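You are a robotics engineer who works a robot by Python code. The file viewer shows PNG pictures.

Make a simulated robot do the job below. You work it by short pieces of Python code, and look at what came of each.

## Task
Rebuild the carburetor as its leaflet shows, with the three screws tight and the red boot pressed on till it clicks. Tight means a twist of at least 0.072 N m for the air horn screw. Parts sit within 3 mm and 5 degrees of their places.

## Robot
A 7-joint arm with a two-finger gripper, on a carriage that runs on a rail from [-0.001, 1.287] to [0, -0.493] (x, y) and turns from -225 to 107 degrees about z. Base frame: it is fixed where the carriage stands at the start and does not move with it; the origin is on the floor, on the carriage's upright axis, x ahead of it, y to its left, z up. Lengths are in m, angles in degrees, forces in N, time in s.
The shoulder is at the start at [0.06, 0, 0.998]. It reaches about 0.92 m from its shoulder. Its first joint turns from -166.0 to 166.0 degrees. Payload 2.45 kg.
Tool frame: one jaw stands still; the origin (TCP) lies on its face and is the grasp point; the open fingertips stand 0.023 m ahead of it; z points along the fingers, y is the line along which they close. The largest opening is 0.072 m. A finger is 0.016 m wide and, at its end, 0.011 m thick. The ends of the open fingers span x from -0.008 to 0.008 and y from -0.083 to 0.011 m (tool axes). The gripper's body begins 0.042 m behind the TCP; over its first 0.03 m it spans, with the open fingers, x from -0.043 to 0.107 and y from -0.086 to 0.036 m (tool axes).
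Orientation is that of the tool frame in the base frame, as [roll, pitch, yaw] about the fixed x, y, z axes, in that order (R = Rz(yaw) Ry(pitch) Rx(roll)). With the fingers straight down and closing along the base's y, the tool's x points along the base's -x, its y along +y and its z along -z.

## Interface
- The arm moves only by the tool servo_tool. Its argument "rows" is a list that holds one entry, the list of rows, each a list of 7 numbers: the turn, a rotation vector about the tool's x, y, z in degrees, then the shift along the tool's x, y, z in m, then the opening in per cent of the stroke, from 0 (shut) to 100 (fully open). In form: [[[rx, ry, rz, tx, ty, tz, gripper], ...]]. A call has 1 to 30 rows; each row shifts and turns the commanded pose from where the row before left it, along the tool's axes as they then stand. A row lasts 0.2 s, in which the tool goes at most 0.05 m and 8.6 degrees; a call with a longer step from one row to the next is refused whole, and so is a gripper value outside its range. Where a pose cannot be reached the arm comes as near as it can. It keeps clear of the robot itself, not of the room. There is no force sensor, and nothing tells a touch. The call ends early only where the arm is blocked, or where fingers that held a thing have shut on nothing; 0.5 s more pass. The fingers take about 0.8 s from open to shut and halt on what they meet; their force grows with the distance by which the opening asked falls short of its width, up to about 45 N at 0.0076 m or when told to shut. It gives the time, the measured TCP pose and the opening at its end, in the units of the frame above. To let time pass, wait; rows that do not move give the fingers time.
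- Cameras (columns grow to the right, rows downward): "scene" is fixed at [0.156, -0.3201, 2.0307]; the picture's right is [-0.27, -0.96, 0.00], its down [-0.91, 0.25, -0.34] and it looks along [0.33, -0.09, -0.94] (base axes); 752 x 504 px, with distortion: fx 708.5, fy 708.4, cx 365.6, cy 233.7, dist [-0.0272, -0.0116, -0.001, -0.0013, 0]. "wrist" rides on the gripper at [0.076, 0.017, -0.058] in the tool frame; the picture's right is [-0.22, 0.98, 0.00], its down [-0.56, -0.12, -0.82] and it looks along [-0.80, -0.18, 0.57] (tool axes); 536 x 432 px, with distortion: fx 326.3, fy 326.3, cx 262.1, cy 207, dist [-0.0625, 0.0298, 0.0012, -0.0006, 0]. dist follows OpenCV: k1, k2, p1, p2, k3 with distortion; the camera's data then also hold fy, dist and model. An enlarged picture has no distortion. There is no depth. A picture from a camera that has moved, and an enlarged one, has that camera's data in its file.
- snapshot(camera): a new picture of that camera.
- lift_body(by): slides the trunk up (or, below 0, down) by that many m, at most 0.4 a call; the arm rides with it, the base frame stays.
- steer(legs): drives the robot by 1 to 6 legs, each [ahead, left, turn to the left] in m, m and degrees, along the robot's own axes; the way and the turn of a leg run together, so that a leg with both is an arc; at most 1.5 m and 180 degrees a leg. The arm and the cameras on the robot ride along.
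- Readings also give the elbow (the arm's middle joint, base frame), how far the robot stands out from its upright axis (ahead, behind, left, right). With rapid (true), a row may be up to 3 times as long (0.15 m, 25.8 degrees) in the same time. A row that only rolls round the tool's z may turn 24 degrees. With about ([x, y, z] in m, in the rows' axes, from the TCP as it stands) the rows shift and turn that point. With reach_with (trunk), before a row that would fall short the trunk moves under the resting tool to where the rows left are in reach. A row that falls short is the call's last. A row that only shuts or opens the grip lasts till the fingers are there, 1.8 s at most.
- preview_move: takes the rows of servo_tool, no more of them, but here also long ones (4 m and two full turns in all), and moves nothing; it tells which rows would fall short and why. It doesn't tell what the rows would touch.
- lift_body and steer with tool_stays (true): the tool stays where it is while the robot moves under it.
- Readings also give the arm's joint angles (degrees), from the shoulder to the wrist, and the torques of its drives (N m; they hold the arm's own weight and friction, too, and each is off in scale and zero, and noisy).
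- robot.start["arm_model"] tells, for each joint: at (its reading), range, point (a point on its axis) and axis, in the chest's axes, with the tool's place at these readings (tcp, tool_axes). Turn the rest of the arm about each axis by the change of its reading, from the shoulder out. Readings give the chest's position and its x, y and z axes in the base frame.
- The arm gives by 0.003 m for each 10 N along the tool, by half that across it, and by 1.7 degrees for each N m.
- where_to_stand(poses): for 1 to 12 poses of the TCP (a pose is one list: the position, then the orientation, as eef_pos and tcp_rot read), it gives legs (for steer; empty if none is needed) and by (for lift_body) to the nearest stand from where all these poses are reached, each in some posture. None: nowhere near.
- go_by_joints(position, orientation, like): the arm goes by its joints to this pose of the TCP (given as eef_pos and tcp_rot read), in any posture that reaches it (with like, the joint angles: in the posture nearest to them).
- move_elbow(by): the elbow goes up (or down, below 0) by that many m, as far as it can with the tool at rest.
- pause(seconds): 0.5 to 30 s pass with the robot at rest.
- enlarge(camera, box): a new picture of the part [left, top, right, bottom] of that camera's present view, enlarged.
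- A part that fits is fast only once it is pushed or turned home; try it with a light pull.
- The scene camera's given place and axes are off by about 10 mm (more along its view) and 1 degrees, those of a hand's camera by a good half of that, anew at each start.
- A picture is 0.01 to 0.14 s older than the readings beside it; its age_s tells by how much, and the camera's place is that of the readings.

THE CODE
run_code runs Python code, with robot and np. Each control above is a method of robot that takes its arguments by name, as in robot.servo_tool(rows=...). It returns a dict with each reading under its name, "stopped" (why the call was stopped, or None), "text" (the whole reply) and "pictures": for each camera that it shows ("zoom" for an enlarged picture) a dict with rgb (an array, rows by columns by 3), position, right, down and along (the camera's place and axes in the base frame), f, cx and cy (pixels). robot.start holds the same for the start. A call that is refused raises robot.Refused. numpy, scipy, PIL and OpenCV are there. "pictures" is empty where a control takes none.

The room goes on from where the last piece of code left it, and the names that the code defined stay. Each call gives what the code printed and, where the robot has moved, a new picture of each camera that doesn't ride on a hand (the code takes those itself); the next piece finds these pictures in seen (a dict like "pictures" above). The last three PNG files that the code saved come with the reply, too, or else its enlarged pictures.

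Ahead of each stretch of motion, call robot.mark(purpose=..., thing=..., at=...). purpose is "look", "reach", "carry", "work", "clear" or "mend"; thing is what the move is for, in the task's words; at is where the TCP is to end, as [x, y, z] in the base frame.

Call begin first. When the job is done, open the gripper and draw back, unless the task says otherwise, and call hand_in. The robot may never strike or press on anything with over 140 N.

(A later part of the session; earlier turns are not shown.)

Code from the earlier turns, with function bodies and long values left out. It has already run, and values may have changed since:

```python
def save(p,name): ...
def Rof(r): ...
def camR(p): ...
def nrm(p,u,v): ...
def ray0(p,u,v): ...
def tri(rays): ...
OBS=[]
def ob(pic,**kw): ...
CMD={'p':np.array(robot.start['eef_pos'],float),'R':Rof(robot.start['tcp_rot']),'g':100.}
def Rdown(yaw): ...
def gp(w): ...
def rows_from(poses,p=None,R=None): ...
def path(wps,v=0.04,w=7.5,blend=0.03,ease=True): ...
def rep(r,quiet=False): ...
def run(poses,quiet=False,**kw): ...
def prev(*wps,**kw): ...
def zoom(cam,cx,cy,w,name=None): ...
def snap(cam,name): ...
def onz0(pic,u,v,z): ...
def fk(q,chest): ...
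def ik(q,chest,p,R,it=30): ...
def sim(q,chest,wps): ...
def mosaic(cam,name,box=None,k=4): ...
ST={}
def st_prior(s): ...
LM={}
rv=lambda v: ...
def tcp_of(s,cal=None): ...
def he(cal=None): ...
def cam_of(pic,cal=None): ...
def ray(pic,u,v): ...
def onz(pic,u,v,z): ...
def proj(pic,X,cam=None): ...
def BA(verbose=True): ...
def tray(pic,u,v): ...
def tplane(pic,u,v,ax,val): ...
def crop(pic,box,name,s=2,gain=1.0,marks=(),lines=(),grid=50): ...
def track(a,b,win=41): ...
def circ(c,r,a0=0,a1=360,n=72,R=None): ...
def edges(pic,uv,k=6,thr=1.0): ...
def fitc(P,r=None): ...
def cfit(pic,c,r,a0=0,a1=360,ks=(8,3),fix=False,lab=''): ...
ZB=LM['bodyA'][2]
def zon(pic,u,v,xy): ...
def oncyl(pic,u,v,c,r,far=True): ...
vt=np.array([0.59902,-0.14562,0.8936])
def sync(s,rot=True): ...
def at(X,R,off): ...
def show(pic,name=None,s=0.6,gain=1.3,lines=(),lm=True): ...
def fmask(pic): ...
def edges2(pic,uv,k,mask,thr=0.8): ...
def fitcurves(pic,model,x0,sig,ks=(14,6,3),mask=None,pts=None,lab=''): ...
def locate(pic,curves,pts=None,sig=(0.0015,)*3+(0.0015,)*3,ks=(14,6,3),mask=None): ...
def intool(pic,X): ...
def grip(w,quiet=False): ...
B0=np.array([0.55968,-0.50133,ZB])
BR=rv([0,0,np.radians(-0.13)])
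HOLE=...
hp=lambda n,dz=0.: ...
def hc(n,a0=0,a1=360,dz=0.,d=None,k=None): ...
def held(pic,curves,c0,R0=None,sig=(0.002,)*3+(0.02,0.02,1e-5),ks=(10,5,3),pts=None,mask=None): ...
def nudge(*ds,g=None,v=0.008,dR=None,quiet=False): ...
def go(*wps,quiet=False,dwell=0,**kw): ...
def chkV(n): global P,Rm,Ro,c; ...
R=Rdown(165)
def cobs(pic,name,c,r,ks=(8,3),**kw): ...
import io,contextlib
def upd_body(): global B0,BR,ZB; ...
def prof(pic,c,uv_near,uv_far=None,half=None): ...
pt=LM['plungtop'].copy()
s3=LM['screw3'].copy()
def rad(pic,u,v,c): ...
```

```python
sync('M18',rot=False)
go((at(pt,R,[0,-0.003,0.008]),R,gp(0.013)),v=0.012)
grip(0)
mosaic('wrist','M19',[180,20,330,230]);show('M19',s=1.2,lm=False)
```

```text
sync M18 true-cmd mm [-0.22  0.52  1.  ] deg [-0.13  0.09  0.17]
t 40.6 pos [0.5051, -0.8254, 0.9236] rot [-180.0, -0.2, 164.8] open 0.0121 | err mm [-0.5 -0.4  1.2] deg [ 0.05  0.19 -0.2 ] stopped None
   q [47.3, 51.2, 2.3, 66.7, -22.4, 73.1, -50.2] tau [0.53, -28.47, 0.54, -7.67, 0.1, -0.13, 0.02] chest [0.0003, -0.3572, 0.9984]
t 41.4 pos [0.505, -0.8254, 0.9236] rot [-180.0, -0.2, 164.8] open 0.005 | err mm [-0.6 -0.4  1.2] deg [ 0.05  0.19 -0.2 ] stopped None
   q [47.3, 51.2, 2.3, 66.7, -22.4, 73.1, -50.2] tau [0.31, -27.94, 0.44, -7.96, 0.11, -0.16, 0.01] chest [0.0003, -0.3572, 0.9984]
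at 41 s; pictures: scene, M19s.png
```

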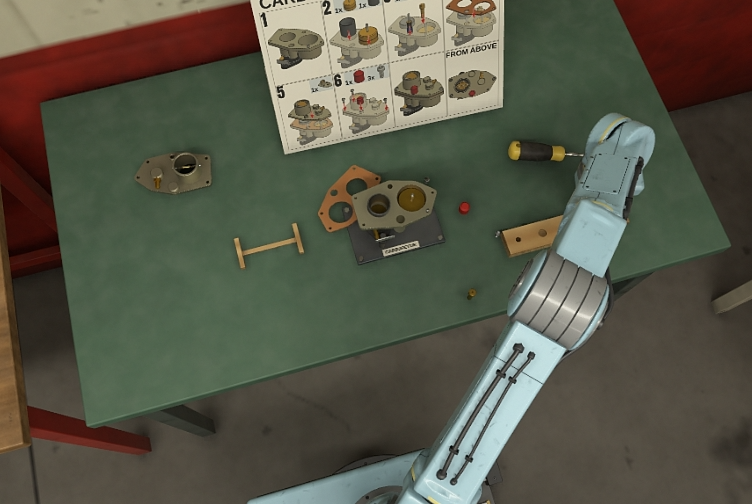

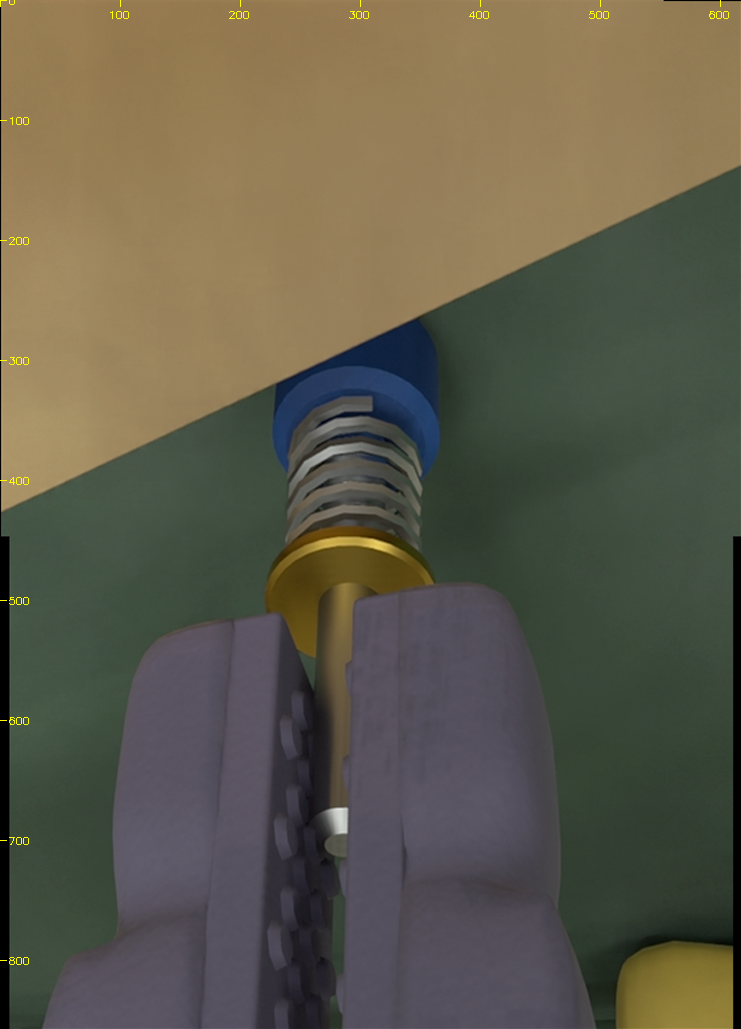

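```python
offP=np.array([0,-0.002,0.0617])
R=Rdown(180);tP=at(hp('P',-0.031),R,offP)
robot.mark(purpose='carry',thing='pump plunger',at=tP.tolist())
go((CMD['p']+[0,0,0.06],None,None),([0.52,-0.65,1.065],Rdown(174),None),([tP[0],tP[1],1.065],R,None),(tP+[0.0005,0,0.038],R,None),blend=0.04,dwell=1)
mosaic('wrist','M20',[60,0,480,230])
bc=[hc(n) for n in 'ABCJ']+[hc('F',130,360),hc('P',100,240)]
P,Rm=locate('M20',bc,ks=(20,10,5,3))
show('M20',s=0.75,lines=[proj('M20',c_) for c_ in bc],lm=False)
```

```text
t 44.4 pos [0.5284, -0.4986, 1.0399] rot [-180.0, 0.0, -179.9] open 0.005 | err mm [-1.1  0.4  0.2] deg [-0.  -0.   0.1] stopped None
   q [24.0, 23.1, 10.2, 98.7, -23.6, 69.0, -31.4] tau [1.37, -18.54, 0.51, -6.9, 0.22, -0.27, 0.07] chest [0.0003, -0.3572, 0.9981]
locate fit [(30, 0.24), (30, 0.2), (30, 0.23), 0, (45, 0.26), (30, 0.26)] sd [0.07 0.08 0.08 0.8  1.1  0.66]
  TCP [ 528.6  -498.81 1039.02] [-179.99   -0.06 -179.98] vs reading [-0.27 -0.13 -0.46] [0.02 0.03 0.04] vs cmd [-0.93  0.2  -0.69]
at 44 s; pictures: scene, M20s.png
```

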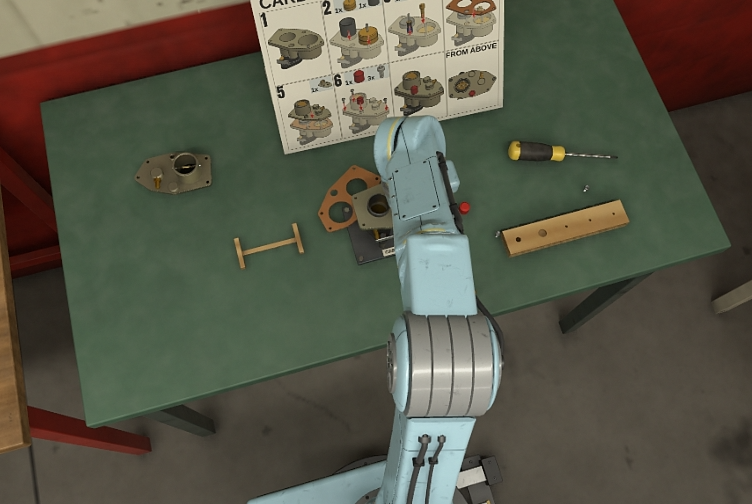

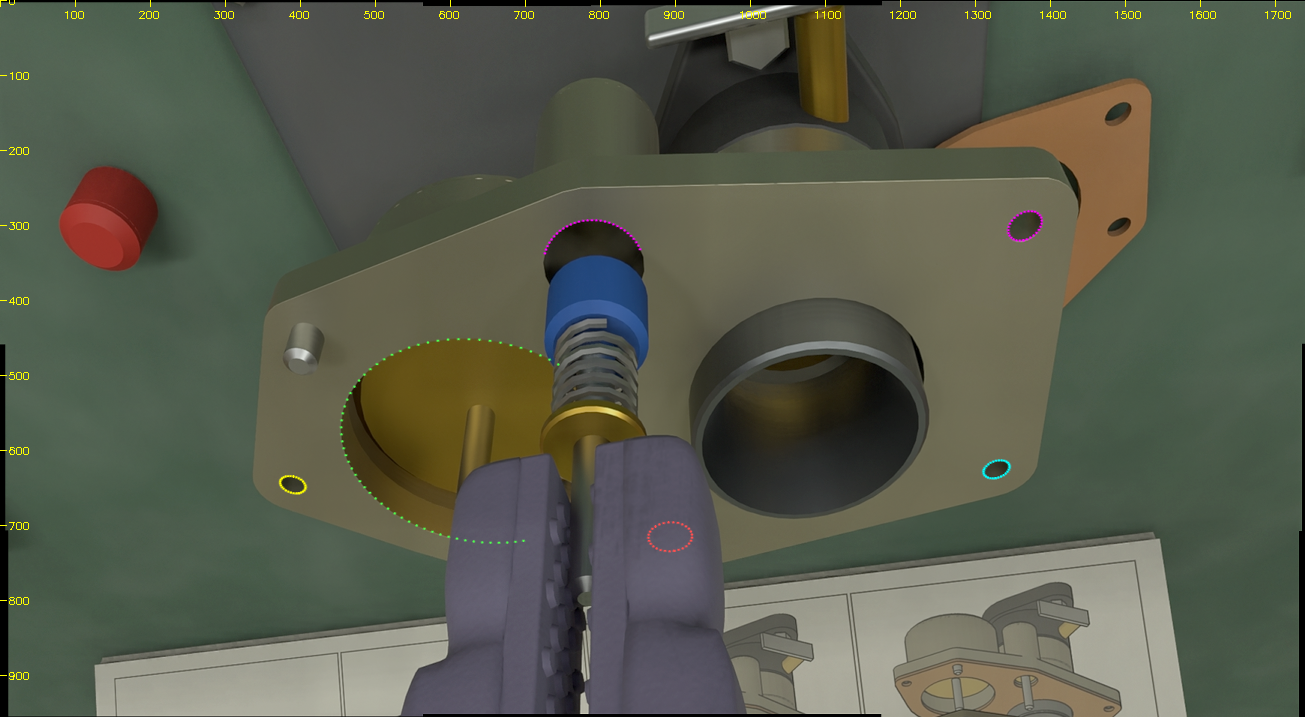

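```python
zc=oncyl('M18',1021.5,545.5,pt,0.0025,False)[2]-pt[2];zw=oncyl('M18',1027,363,pt,0.0066,False)[2]-pt[2];print(zc,zw)
pcs=[circ([0,0,0],0.00128,180,330,n=12),circ([0,0,zc],0.0025,170,260,n=15),circ([0,0,zw],0.0066,110,230,n=30),circ([0,0,-0.0431],0.007,80,260,n=40),circ([0,0,-0.05237],0.007,90,250,n=40)]
c,Ro,L=held('M20',pcs,[0,-0.002,0.0085],sig=(0.002,)*3+(0.01,0.004,1e-5),ks=(5,3,2),pts=[([0,0,0],(783,796))])
print('bottom - well',np.round((P+Rm@(c+Ro@[0,0,-0.0534])-hp('P'))*1000,2),'axis',Rm@Ro@[0,0,1])
crop('M20',[680,270,900,830],'a',2,1.4,lines=L);
```

```text
-0.0013589645952450935 -0.02350082976154766
held fit [0, 0, (27, 0.43), (39, 0.27), (40, 0.99)] sd [0.36 0.13 0.37 2.16 3.2  0.01]
  in tool [-1.22 -1.81  7.95] tilt [-0.29  0.31 -0.  ]
bottom - well [0.43 0.64 6.67] axis [ 0.0066 -0.0049  1.    ]
at 44 s; pictures: a.png
```

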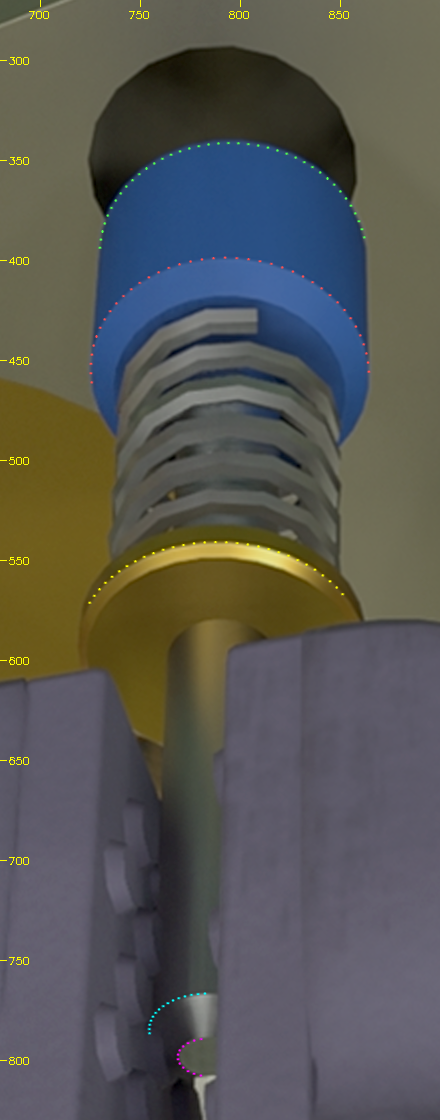

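```python
tipP=c+Ro@[0,0,-0.0534]
def chk(n,curves,tip,target,box=[60,0,480,230],s=0.75,cr=None):
    global P,Rm
    mosaic('wrist',n,box);P,Rm=locate(n,curves,ks=(20,10,5,3))
    e=(P+Rm@tip-target)*1000;print('tip - target',np.round(e,2))
    if cr is None: show(n,s=s,lines=[proj(n,c_) for c_ in curves],lm=False)
    else:
        u,v=proj(n,target);crop(n,[u-cr,v-cr*0.6,u+cr,v+cr*1.4],n+'c',400/cr,1.4)
    return e
nudge([-0.3,-0.55,-5.2],v=0.005)
e=chk('M21',bc[:5],tipP,hp('P'),cr=250)
```

```text
t 45.3 pos [0.5283, -0.4981, 1.0332] rot [-180.0, 0.1, 180.0] open 0.005 | err mm [-0.9  1.5 -1.3] deg [-0.  -0.1 -0. ] stopped None
   q [24.0, 23.4, 10.1, 99.1, -23.4, 68.0, -31.0] tau [0.88, -18.92, 0.79, -7.63, 0.18, -0.25, 0.04] chest [0.0003, -0.3572, 0.9981]
locate fit [(30, 0.26), (30, 0.23), (30, 0.25), 0, (46, 0.26)] sd [0.08 0.1  0.08 0.95 1.16 0.83]
  TCP [ 528.83 -499.11 1033.93] [-179.98   -0.01  179.99] vs reading [ 0.28 -0.99  1.02] [-0.04  0.03  0.03] vs cmd [-0.4   0.45 -0.58]
tip - target [0.71 0.33 1.57]
at 45 s; pictures: scene, M21c.png
```

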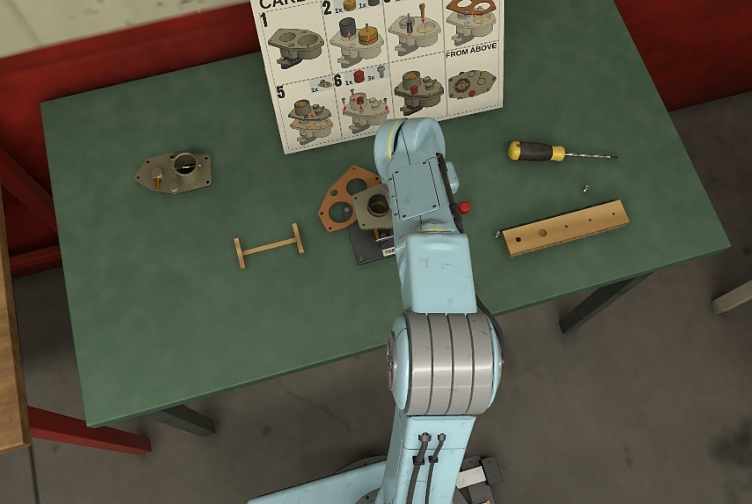

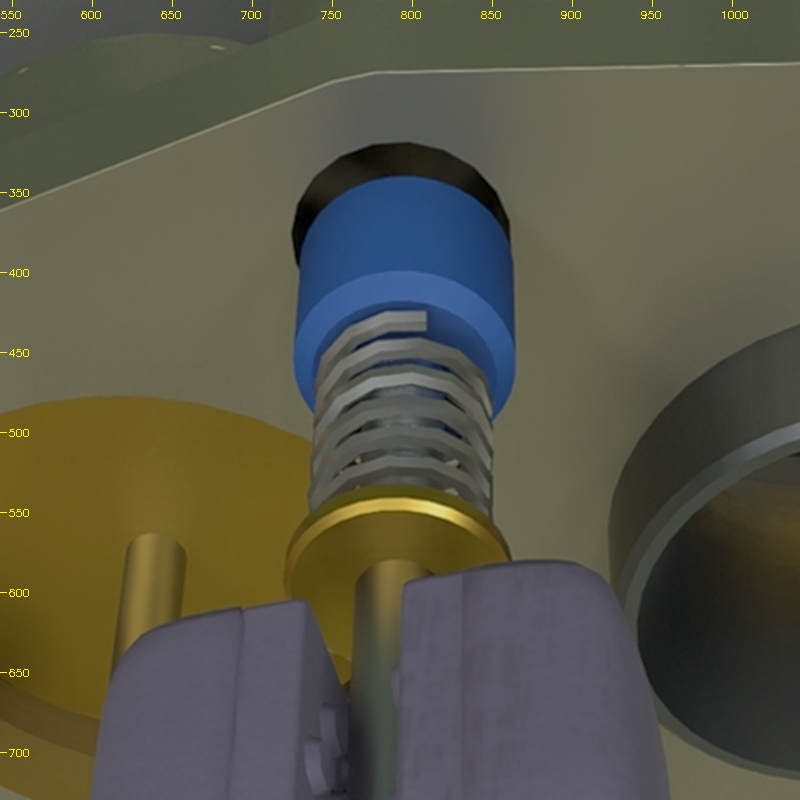

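```python
nudge([-0.6,-0.3,-1.0],[0,0,-6],v=0.004)
e=chk('M22',bc[:5],tipP,hp('P'),cr=250)
```

```text
t 46.4 pos [0.5287, -0.498, 1.0272] rot [-180.0, 0.1, 180.0] open 0.005 | err mm [ 0.1  1.9 -0.3] deg [-0.  -0.1 -0. ] stopped None
   q [24.0, 23.8, 10.0, 99.8, -23.0, 66.7, -30.5] tau [0.95, -19.27, 0.71, -7.51, 0.23, -0.24, 0.03] chest [0.0003, -0.3572, 0.9981]
locate fit [(30, 0.25), (30, 0.01), (30, 0.27), 0, (43, 0.24)] sd [0.07 0.1  0.07 0.91 1.13 0.84]
  TCP [ 528.31 -499.55 1027.05] [-179.94   -0.01  179.94] vs reading [-0.24 -0.82 -0.32] [ 0.05  0.02 -0.03] vs cmd [-0.32  0.31 -0.46]
tip - target [ 0.19 -0.15 -5.31]
at 46 s; pictures: scene, M22c.png
```

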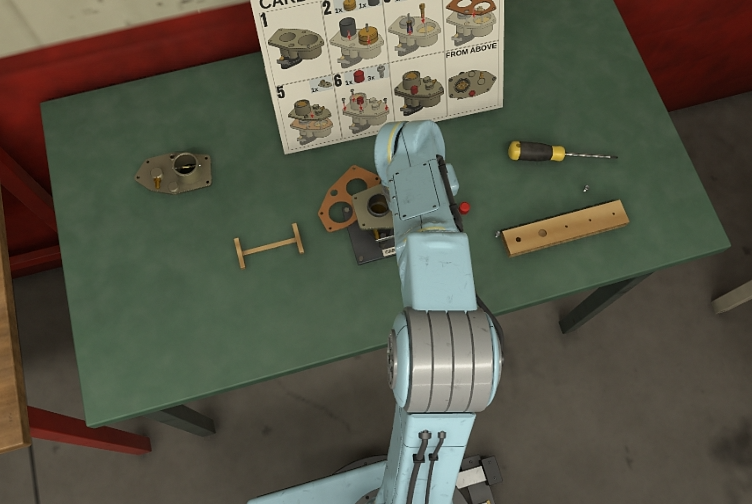

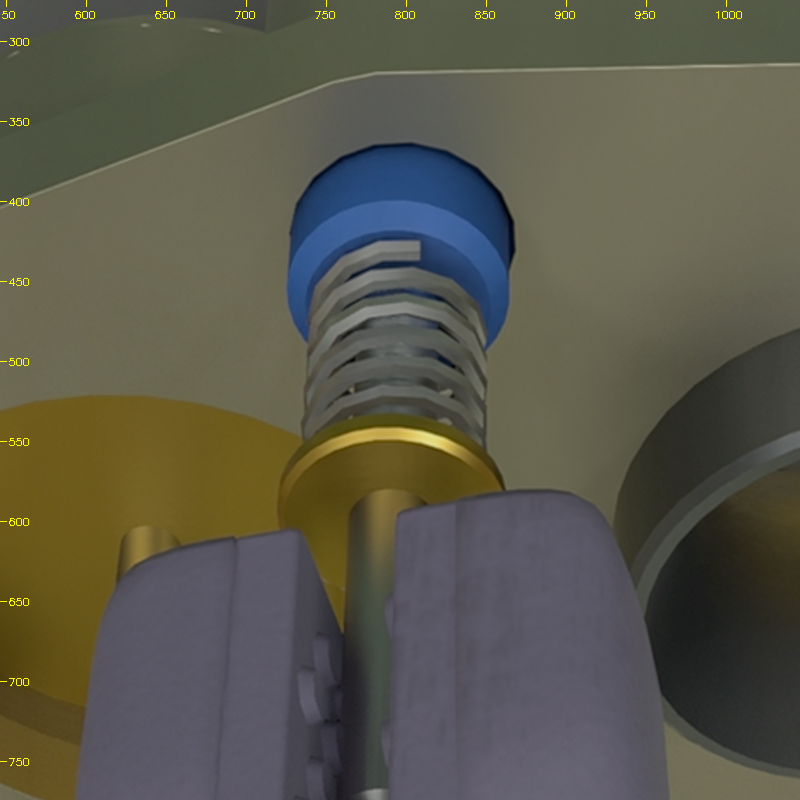

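```python
nudge([-0.2,0.2,-25.3],v=0.008)
e=chk('M23',bc[:5],tipP,hp('P'))
```

```text
t 47.7 pos [0.5279, -0.4995, 1.0008] rot [-180.0, 0.1, 180.0] open 0.005 | err mm [-0.5  0.2 -1.4] deg [-0.  -0.1 -0. ] stopped None
   q [23.8, 25.5, 9.8, 102.1, -22.0, 62.0, -28.6] tau [0.29, -19.39, 0.71, -7.53, 0.18, -0.17, -0.01] chest [0.0003, -0.3572, 0.9981]
locate fit [(30, 0.24), (30, 0.22), (30, 0.25), 0, (29, 0.25)] sd [0.05 0.08 0.06 0.8  1.06 0.95]
  TCP [ 528.13 -499.68 1001.36] [-179.98   -0.05  179.94] vs reading [0.11 0.34 0.99] [-0.06  0.02  0.  ] vs cmd [-0.3  -0.02 -0.85]
tip - target [ -0.03  -0.23 -30.99]
at 48 s; pictures: scene, M23s.png
```

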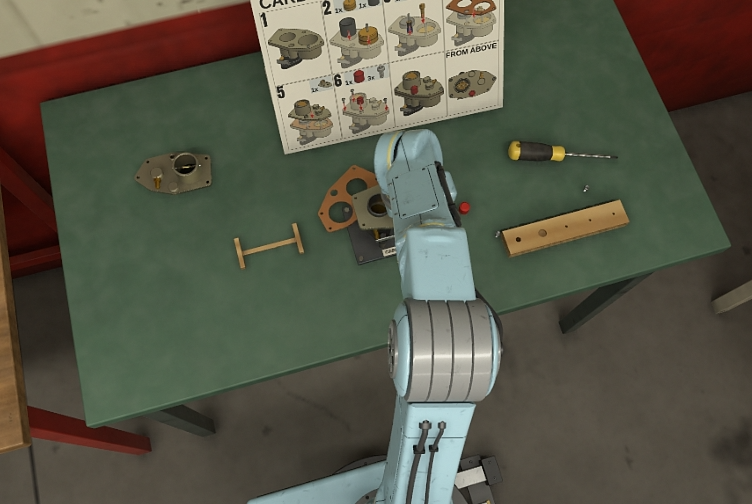

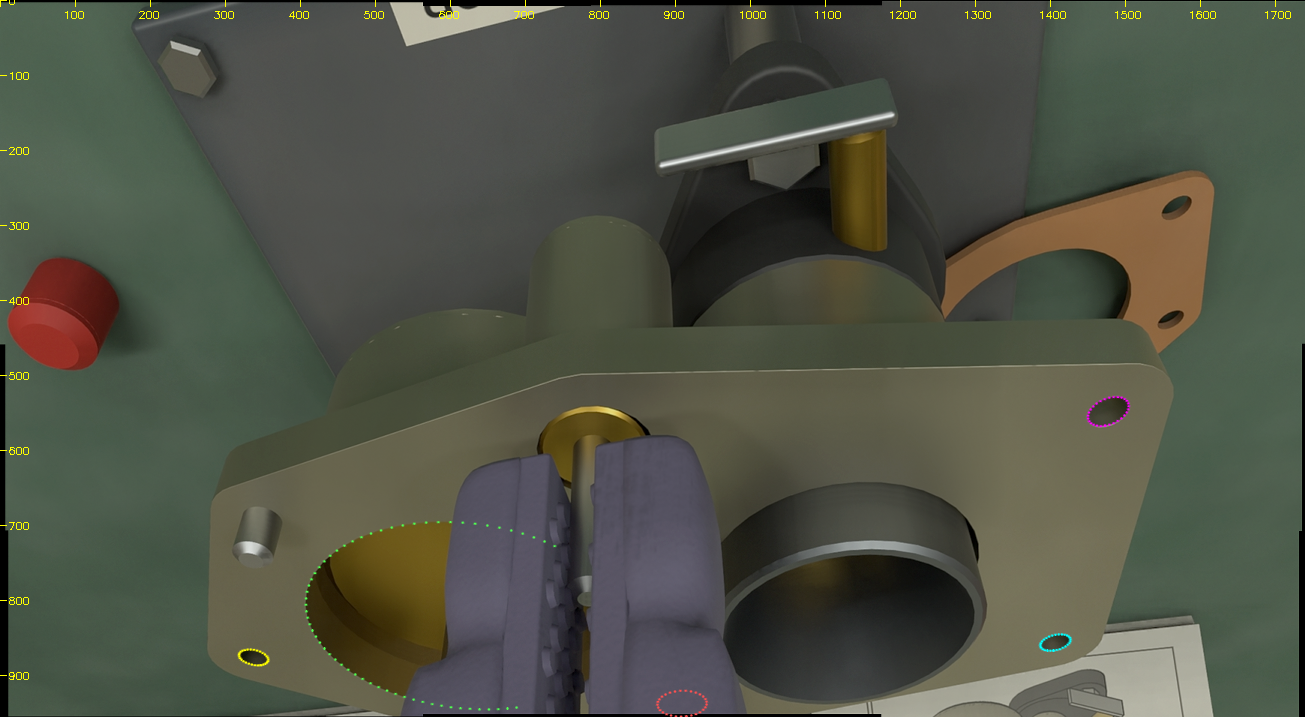

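```python
robot.mark(purpose='clear',thing='pump plunger',at=(CMD['p']+[0,0,0.035]).tolist())
grip(0.013)
CMD['p']+=np.array([-0.3,0.2,-0.5])/1000
go((CMD['p']+[0,0.0015,0.003],None,None),(CMD['p']+[0,0.0015,0.033],None,None),v=0.025,blend=0.002)
mosaic('wrist','M24',[60,0,480,230]);locate('M24',bc[:5],ks=(20,10,5,3))
show('M24',s=0.6,lm=False,lines=[proj('M24',circ(hp('P',0.0222),0.0013,n=12))])
jt=LM['jettop'].copy();R=Rdown(180);gJ=at(jt,R,[0,-0.0075,0.0165])
robot.mark(purpose='reach',thing='jet tube',at=gJ.tolist())
go(([0.43,-0.565,1.03],R,gp(0.024)),(gJ+[0,0,0.06],R,None),(gJ+[0,0,0.019],R,None),blend=0.05,dwell=1)
mosaic('wrist','M25');show('M25')
```

```text
t 48.3 pos [0.5278, -0.4995, 1.0009] rot [-180.0, 0.1, 180.0] open 0.0129 | err mm [-0.6  0.2 -1.3] deg [-0.  -0.1 -0. ] stopped None
   q [23.8, 25.5, 9.8, 102.1, -22.0, 62.0, -28.6] tau [0.87, -19.58, 0.95, -7.57, 0.15, -0.18, 0.05] chest [0.0003, -0.3571, 0.9981]
t 49.3 pos [0.5283, -0.497, 1.0345] rot [-179.9, 0.1, 180.0] open 0.0129 | err mm [ 0.2  1.  -0.2] deg [-0.1 -0.1 -0. ] stopped None
   q [23.6, 23.3, 9.9, 99.2, -23.3, 68.0, -30.9] tau [0.29, -18.97, 1.19, -7.27, 0.15, -0.13, 0.07] chest [0.0003, -0.3571, 0.9981]
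locate fit [(30, 0.26), (30, 0.24), (30, 0.27), 0, (39, 0.24)] sd [0.08 0.1  0.08 0.96 1.17 0.82]
  TCP [ 528.78 -497.7  1034.57] [-179.98   -0.02 -179.96] vs reading [-0.23 -0.38  0.26] [-0.04  0.03 -0.  ] vs cmd [ 0.65  0.26 -0.14]
t 51.4 pos [0.397, -0.5818, 0.9356] rot [180.0, 0.0, 180.0] open 0.0237 | err mm [-1.   1.9  1. ] deg [0. 0. 0.] stopped None
   q [39.3, 22.0, 7.2, 123.0, -15.2, 40.9, -39.5] tau [0.39, -16.96, 0.13, -5.1, 0.21, -0.25, 0.04] chest [0.0002, -0.3572, 0.9988]
at 51 s; pictures: scene, M24s.png, M25s.png
```

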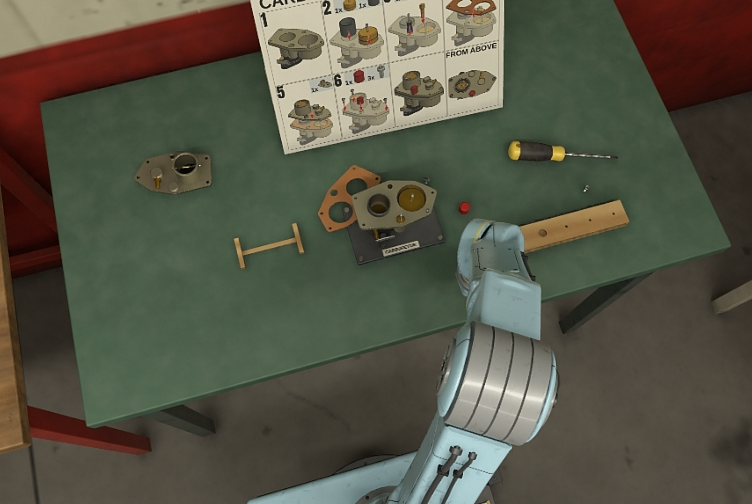

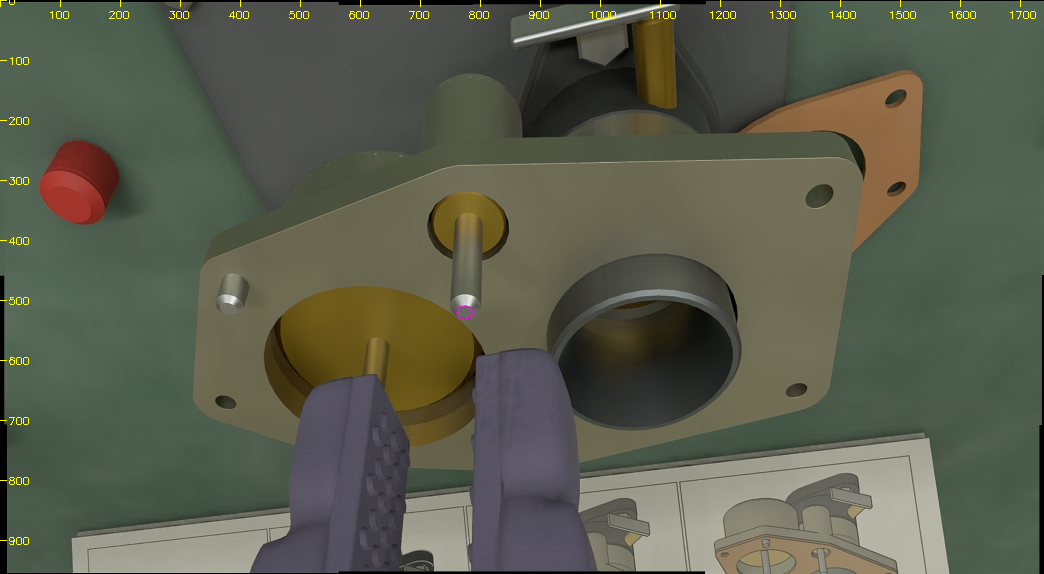

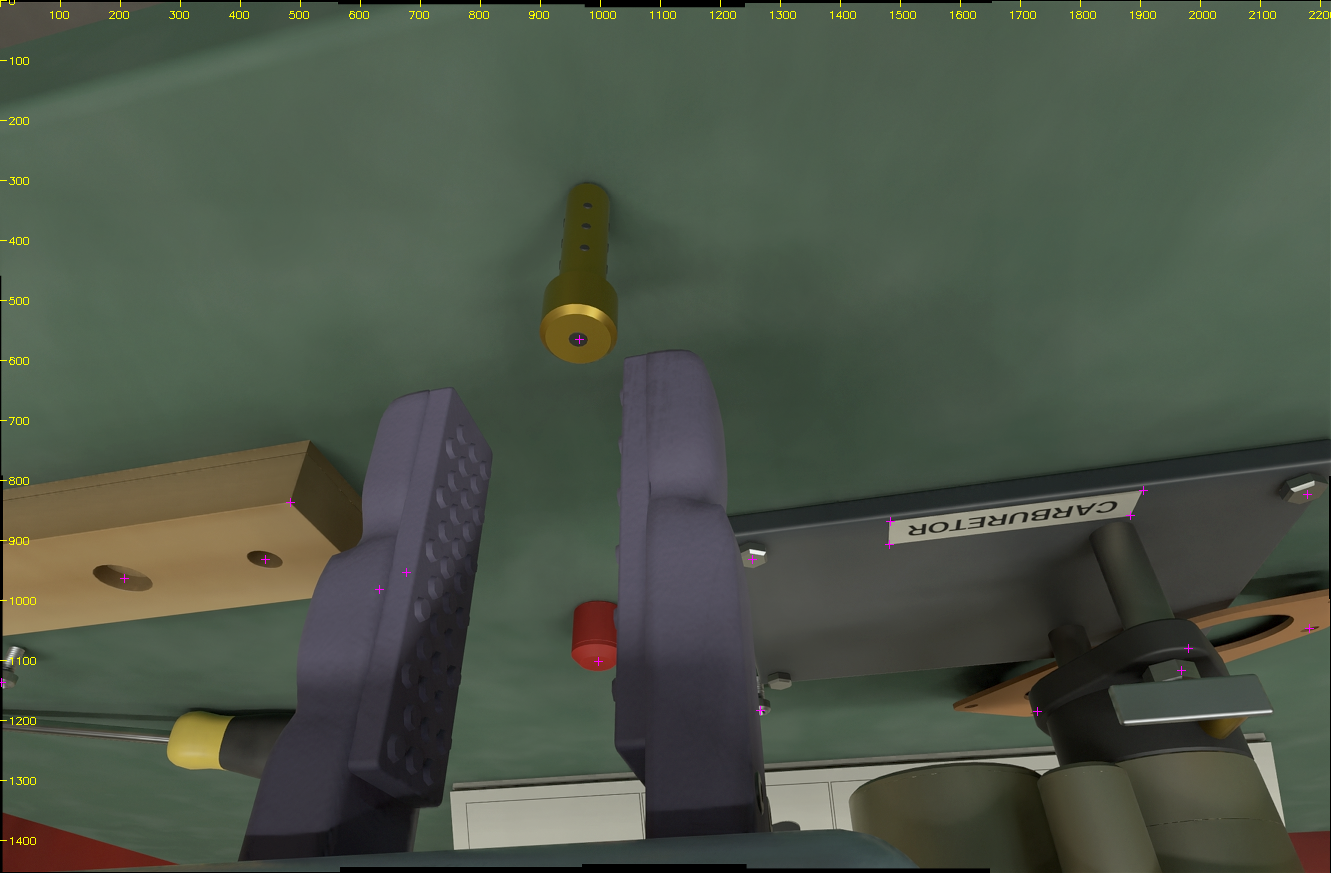

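```python
cobs('M25','jettop',jt,0.005,ks=(5,3));cobs('s9','jettop',jt,0.005,ks=(2,1.5))
for n,r in(('blk1',0.0046),('blk2',0.0076)): cobs('M25',n,LM[n],r,ks=(5,2));cobs('s9',n,LM[n],r,ks=(3,2))
ob('M25',lab1=(1482,868),lab2=(1480,907),lab3=(1882,858),lab4=(1903,816),blkNL=(482,837))
BA(False);upd_body();jt=LM['jettop'].copy();print(jt,intool('M25',jt))
crop('M25',[860,280,1080,630],'a',3,1.5,grid=20);
```

```text
jettop M25 [ 397.9  -591.41  899.05] D 10.40 n 71 res 0.002
jettop s9 [ 398.12 -591.12  899.05] D 10.37 n 71 res 0.002
blk1 M25 [ 469.63 -702.9   881.17] D 8.88 n 72 res 0.031
blk1 s9 [ 469.87 -702.62  881.17] D 8.96 n 72 res 0.001
blk2 M25 [ 469.64 -747.86  881.13] D 14.63 n 72 res 0.013
blk2 s9 [ 469.81 -747.53  881.13] D 14.75 n 72 res 0.003
rms px 0.41 he [ 4.53  3.9   0.4  -0.14  0.02  0.16] +- [0.29 0.2  0.2  0.06 0.07 0.07]
scene [-7.34 -2.52  5.48 -0.69 -0.18 -0.21] +- [1.97 1.76 1.21 0.09 0.1  0.06]
  outlier ('w3', 'dowel', 108.5, 364) [0.2 2.2]
  outlier ('M1', 'dowel', 630, 954) [0.1 2.3]
[ 0.5601 -0.5011  0.971 ] -0.09148095484088596 scale 0.9999267927232591
[ 0.3981 -0.5912  0.899 ] [-0.0008 -0.009   0.0373]
at 51 s; pictures: a.png
```

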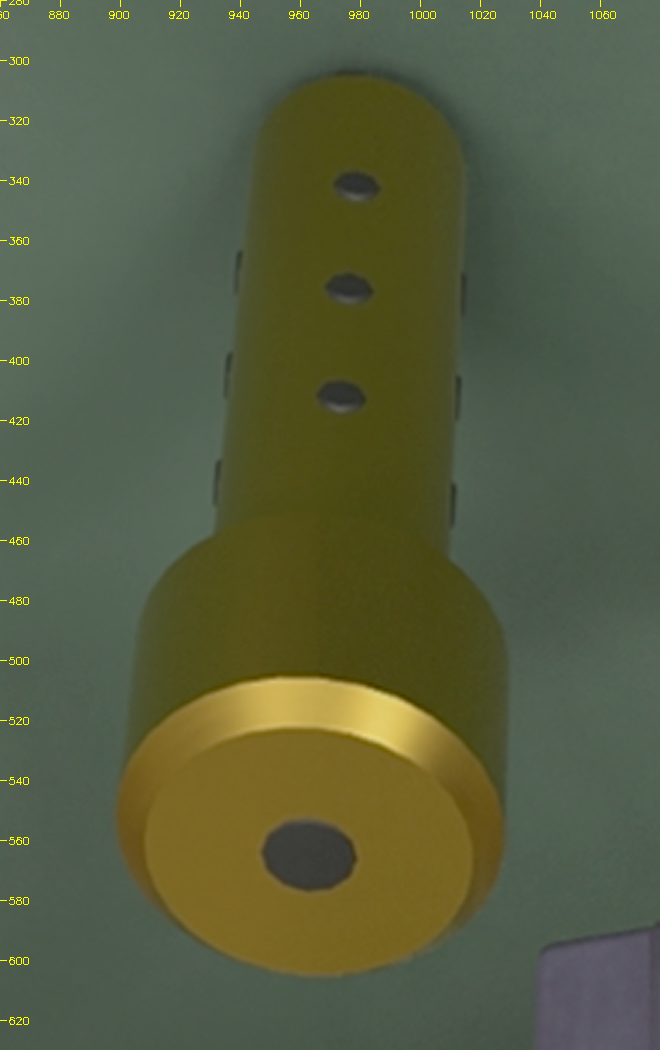

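```python
zh=oncyl('M25',966,450,jt,0.0062,False)[2]-jt[2];zb=oncyl('M25',980,305,jt,0.004,False)[2]-jt[2];zc=oncyl('M25',960,505.5,jt,0.0062,False)[2]-jt[2]
print(zc,zh,zb,rad('M25',943,345,jt),rad('M25',1015,345,jt),rad('M25',899,552,jt),rad('M25',1028.5,556,jt))
sync('M25',rot=False)
nudge([0.6,-1.8,-8],[0,0,-12.8],v=0.008,g=gp(0.021))
def squeeze(w,n=4,hold=2):
    g0=CMD['g'];return run([(CMD['p'],CMD['R'],g0+(gp(w)-g0)*min(1,(i+1)/n)) for i in range(n)])
mosaic('wrist','M26',[180,40,330,230]);print(tplane('M26',*proj('M26',jt),2,0.0165));show('M26',s=1.0,lm=False,lines=[proj('M26',circ([0,-0.007,0.0165],0.0052),he())])
```

```text
-0.0011545434806189414 -0.009173172087225567 -0.03685023509200047 3.919298336111217 4.012512555524203 6.134398409148836 6.2267221529144665
sync M25 true-cmd mm [-0.77  1.42  1.71] deg [ 0.03 -0.09 -0.05]
t 52.7 pos [0.3979, -0.5841, 0.9149] rot [180.0, -0.1, 180.0] open 0.0206 | err mm [ 0.1 -0.1 -0.6] deg [ 0.   0.1 -0. ] stopped None
   q [39.0, 24.6, 6.7, 123.9, -14.7, 36.9, -38.1] tau [0.93, -17.29, -0.01, -4.98, 0.23, -0.27, 0.04] chest [0.0003, -0.3572, 0.9988]
[-0.0012 -0.0074  0.0165]
at 53 s; pictures: scene, M26s.png
```

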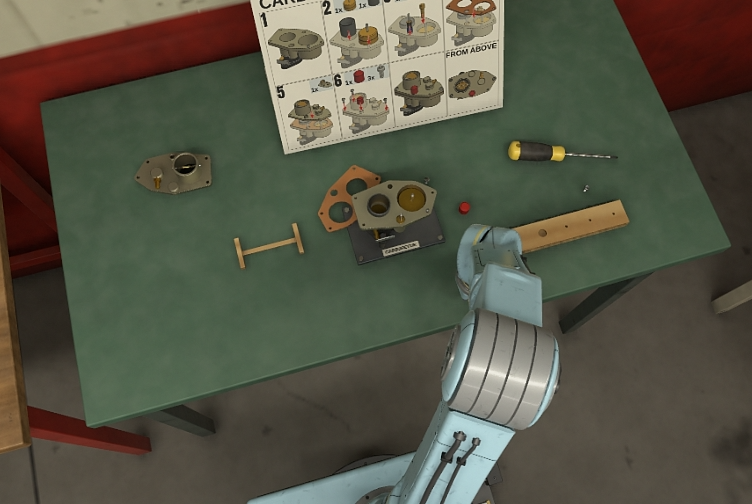

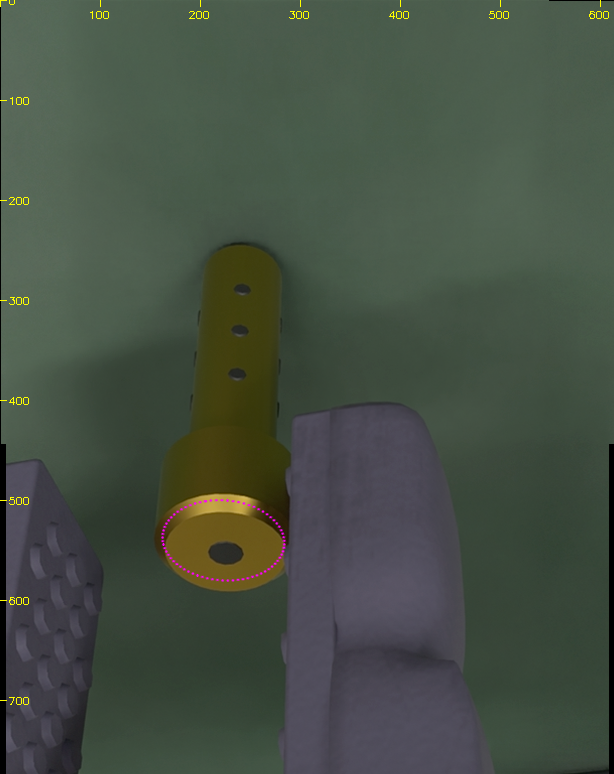

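```python
jcs=[circ([0,0,0],0.0052,n=50),circ([0,0,zc],0.0062,90,260,n=30),circ([0,0,zb],0.004,100,240,n=25)]
c,Ro,L=held('M26',jcs,[-0.0006,-0.007,0.0158],sig=(0.002,)*3+(0.004,0.003,1e-5),ks=(4,2),pts=[([0,0,0],(225.5,552))])
squeeze(0.007)
mosaic('wrist','M27',[180,40,330,230])
c,Ro,L=held('M27',jcs,[c[0],-0.0056,c[2]],sig=(0.001,0.001,0.0003,0.02,0.003,1e-5),ks=(6,3,2));show('M27',s=1.0,lm=False,lines=L)
tipJ=c+Ro@[0,0,-0.038]
R=Rdown(170);tJ=at(hp('J',-0.029),R,tipJ)
robot.mark(purpose='carry',thing='jet tube',at=tJ.tolist())
go((CMD['p']+[0,0,0.06],None,None),([0.47,-0.555,1.07],Rdown(176),None),([tJ[0],tJ[1],1.07],R,None),(tJ+[0,0,0.036],R,None),blend=0.04,dwell=1)
mosaic('wrist','M28',[60,0,480,230])
bc=[hc(n) for n in 'BC']+[hc('F',0,360),hc('J',100,240)]
P,Rm=locate('M28',bc,ks=(20,10,5,3))
c,Ro,L=held('M28',jcs,c,Ro,sig=(0.001,0.001,0.0003,0.02,0.003,1e-5),ks=(4,2));tipJ=c+Ro@[0,0,-0.038]
print('tip - well',np.round((P+Rm@tipJ-hp('J'))*1000,2),'axis',Rm@Ro@[0,0,1])
show('M28',s=0.75,lines=[proj('M28',c_) for c_ in bc]+L,lm=False)
```

```text
held fit [(36, 0.25), (23, 0.25), (25, 0.21)] sd [0.21 0.09 0.21 1.89 2.02 0.01]
  in tool [-0.87 -7.03 15.93] tilt [-0.04  0.04 -0.  ]
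t 53.9 pos [0.3975, -0.5842, 0.9153] rot [180.0, -0.1, 180.0] open 0.0111 | err mm [-0.3 -0.2 -0.2] deg [ 0.   0.1 -0. ] stopped None
   q [39.0, 24.7, 6.7, 123.8, -14.7, 37.0, -38.1] tau [1.0, -17.13, 0.49, -5.28, 0.16, -0.19, 0.06] chest [0.0003, -0.3572, 0.9988]
held fit [(15, 0.23), (10, 0.27), (25, 0.15)] sd [0.19 0.15 0.19 3.97 1.95 0.01]
  in tool [-0.23 -5.41 15.79] tilt [1.07 0.11 0.  ]
t 56.5 pos [0.5897, -0.496, 1.03] rot [-179.8, -0.3, 170.1] open 0.0106 | err mm [-0.3 -0.9 -1.8] deg [-0.15  0.33  0.1 ] stopped None
   q [19.6, 31.4, 8.1, 86.1, -25.8, 74.4, -21.5] tau [1.1, -22.55, 1.09, -7.7, 0.24, -0.24, 0.09] chest [0.0002, -0.3571, 0.9988]
locate fit [(30, 0.43), (30, 0.22), (50, 0.76), (25, 0.25)] sd [0.1  0.07 0.07 1.06 1.41 0.69]
  TCP [ 590.39 -496.84 1030.04] [-179.82   -0.25  170.17] vs reading [ 0.32 -0.77  0.16] [ 0.04  0.01 -0.06] vs cmd [ 0.43 -1.76 -1.74]
held fit [(15, 0.2), (9, 0.28), (25, 0.13)] sd [0.19 0.15 0.19 4.04 1.96 0.01]
  in tool [-0.21 -5.38 15.79] tilt [-0.48  0.03  0.  ]
tip - well [ 0.2  -1.55  5.27] axis [0.009  0.0121 0.9999]
at 57 s; pictures: scene, M27s.png, M28s.png
```

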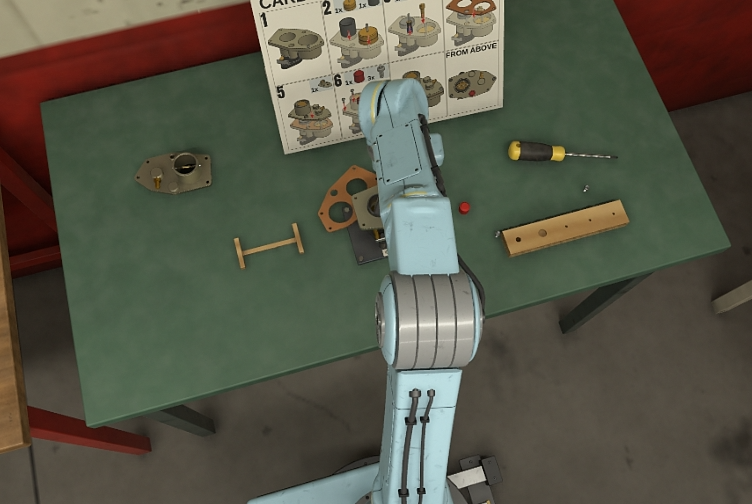

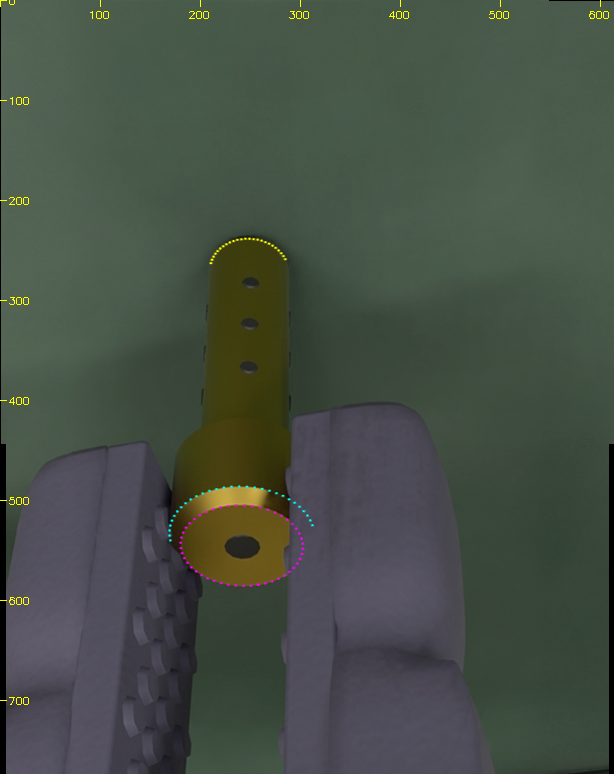

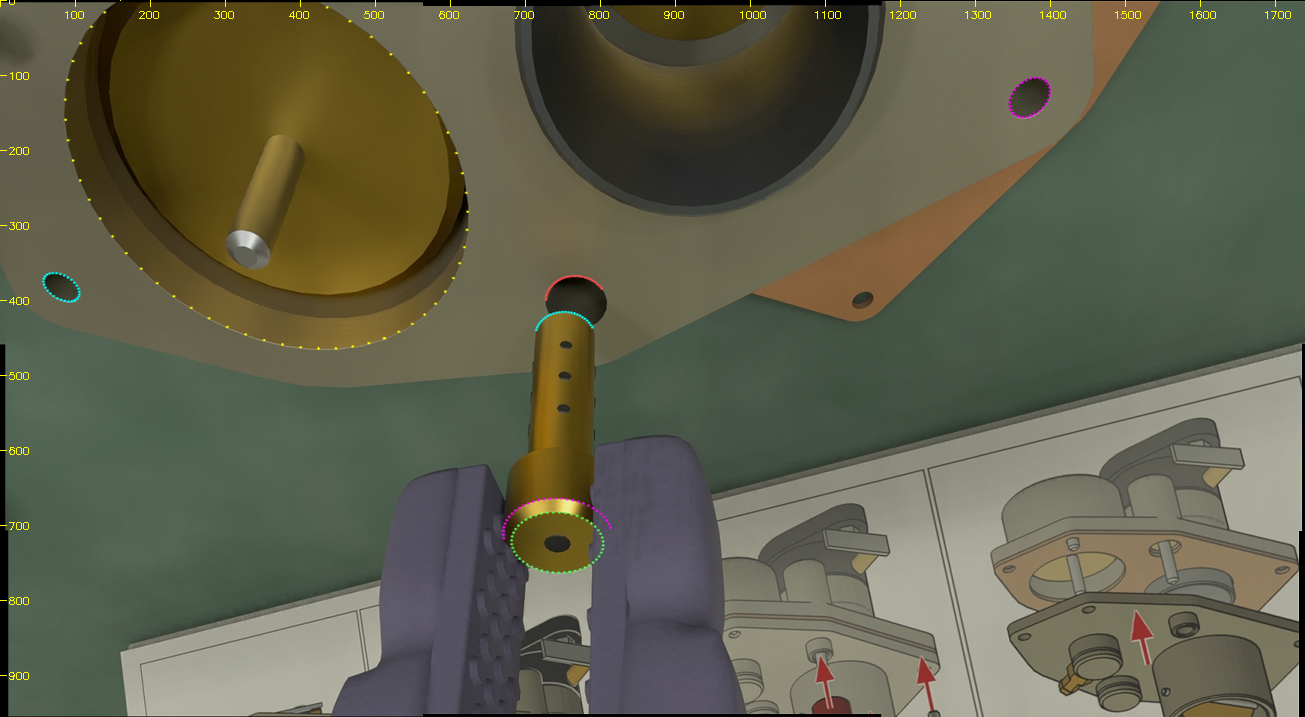

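```python
nudge([-0.4,1.3,-4.2],v=0.005)
e=chk('M29',bc[:3],tipJ,hp('J'),cr=200)
```

```text
t 57.1 pos [0.5903, -0.4937, 1.0256] rot [-179.8, -0.2, 170.1] open 0.0106 | err mm [ 0.7  0.1 -2. ] deg [-0.16  0.23  0.1 ] stopped None
   q [19.5, 31.4, 8.2, 86.7, -25.5, 73.4, -21.0] tau [1.01, -22.09, 0.88, -7.68, 0.21, -0.14, 0.06] chest [0.0003, -0.3571, 0.9988]
locate fit [(30, 0.24), (30, 0.22), (54, 0.78)] sd [0.09 0.08 0.07 1.12 1.42 0.72]
  TCP [ 590.02 -495.46 1026.14] [-179.71   -0.25  170.2 ] vs reading [-0.13 -0.86  0.04] [0.05 0.02 0.02] vs cmd [ 0.47 -1.69 -1.44]
tip - target [-0.18 -0.27  1.38]
at 57 s; pictures: scene, M29c.png
```

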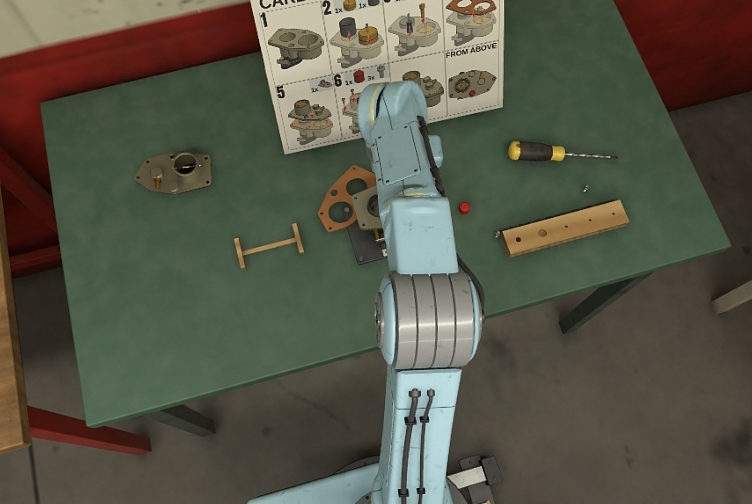

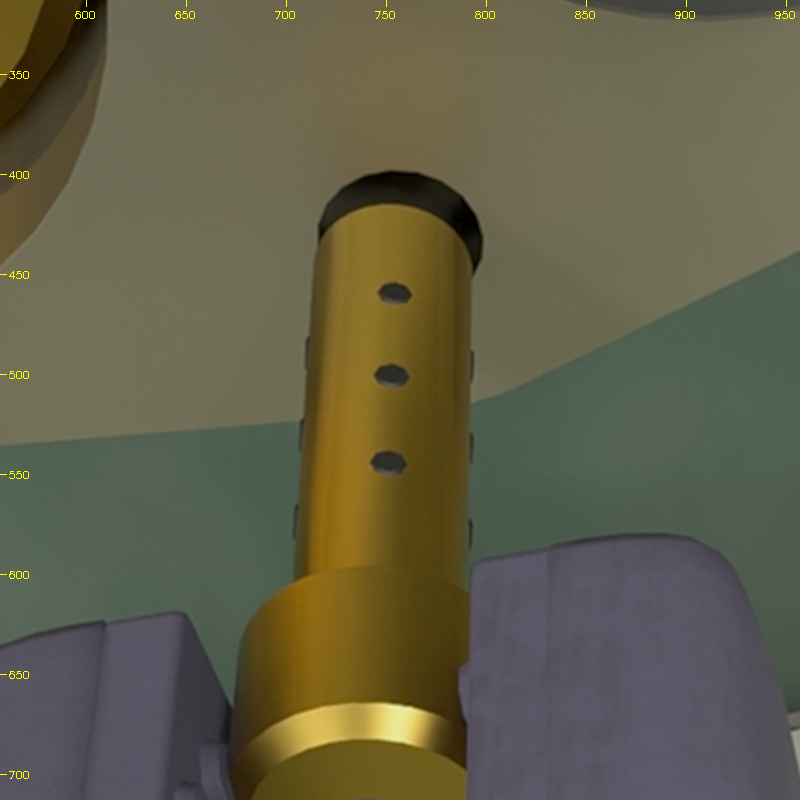

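```python
nudge([0.1,0.2,-6],v=0.004)
e=chk('M30',bc[:3],tipJ,hp('J'),cr=200)
c2,Ro2,L=held('M30',jcs[:2],c,Ro,sig=(0.001,0.001,0.001,0.003,0.003,1e-5),ks=(4,2))
if e[2]<-3.5 and np.linalg.norm(c2-c)<0.0006:
    nudge([-0.2-e[0]*0.5,-0.3-e[1]*0.5,-28.4-e[2]],v=0.008)
    e=chk('M31',bc[:3],tipJ,hp('J'))
```

```text
t 58.2 pos [0.5924, -0.4949, 1.02] rot [-179.8, -0.3, 170.1] open 0.0106 | err mm [ 2.7 -1.3 -1.6] deg [-0.15  0.33  0.1 ] stopped None
   q [19.5, 31.9, 8.1, 87.0, -25.3, 72.5, -20.7] tau [1.3, -22.05, 0.36, -7.39, 0.2, -0.22, 0.06] chest [0.0003, -0.3572, 0.9988]
locate fit [(30, 0.24), (30, 0.23), (59, 0.68)] sd [0.08 0.06 0.06 0.96 1.39 0.66]
  TCP [ 590.79 -495.85 1019.95] [-179.81   -0.31  170.23] vs reading [-1.17 -0.73 -0.27] [ 0.08  0.03 -0.02] vs cmd [ 1.13 -2.28 -1.63]
tip - target [ 0.56 -0.56 -4.82]
held fit [(14, 0.24), (9, 0.3)] sd [0.51 0.25 0.48 2.99 2.92 0.01]
  in tool [-0.77 -5.58 16.24] tilt [-0.01  0.03  0.  ]
at 58 s; pictures: scene, M30c.png
```

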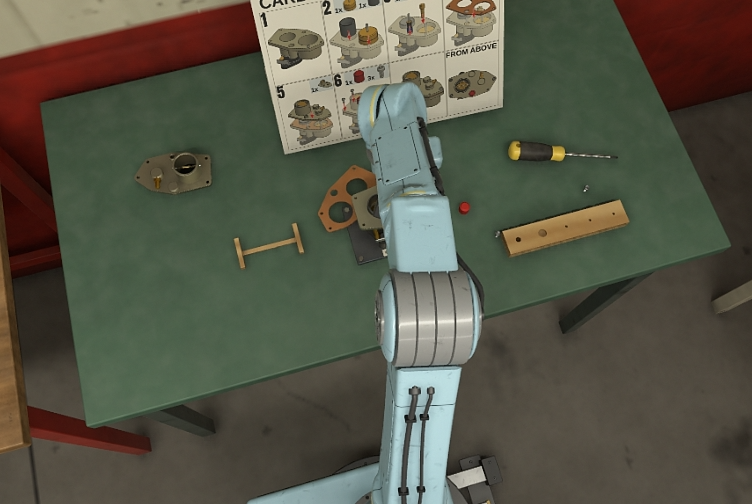

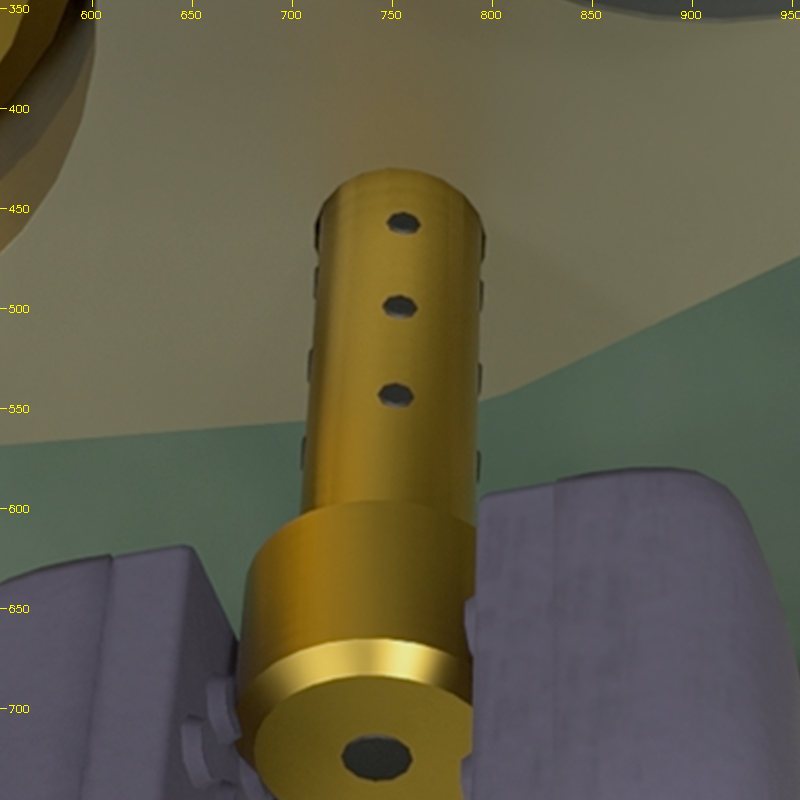

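```python
nudge([-0.6,0.1,-23.5],v=0.008)
e=chk('M31',bc[:3],tipJ,hp('J'))
```

```text
t 59.5 pos [0.5913, -0.4954, 0.997] rot [-179.7, -0.2, 170.1] open 0.0106 | err mm [ 2.2 -1.9 -1.1] deg [-0.26  0.25  0.1 ] stopped None
   q [19.3, 33.2, 8.0, 89.2, -24.2, 68.3, -18.9] tau [-0.3, -21.6, 1.32, -7.73, 0.38, 0.01, 0.04] chest [0.0002, -0.3573, 0.9988]
locate fit [(30, 0.28), 0, (43, 0.56)] sd [0.06 0.05 0.06 0.98 1.37 0.81]
  TCP [ 590.19 -495.48  996.62] [-179.74   -0.18  170.23] vs reading [-1.02 -0.06  0.09] [0.1  0.05 0.05] vs cmd [ 1.13 -2.01 -1.46]
tip - target [  0.06  -0.28 -28.15]
at 59 s; pictures: scene, M31s.png
```

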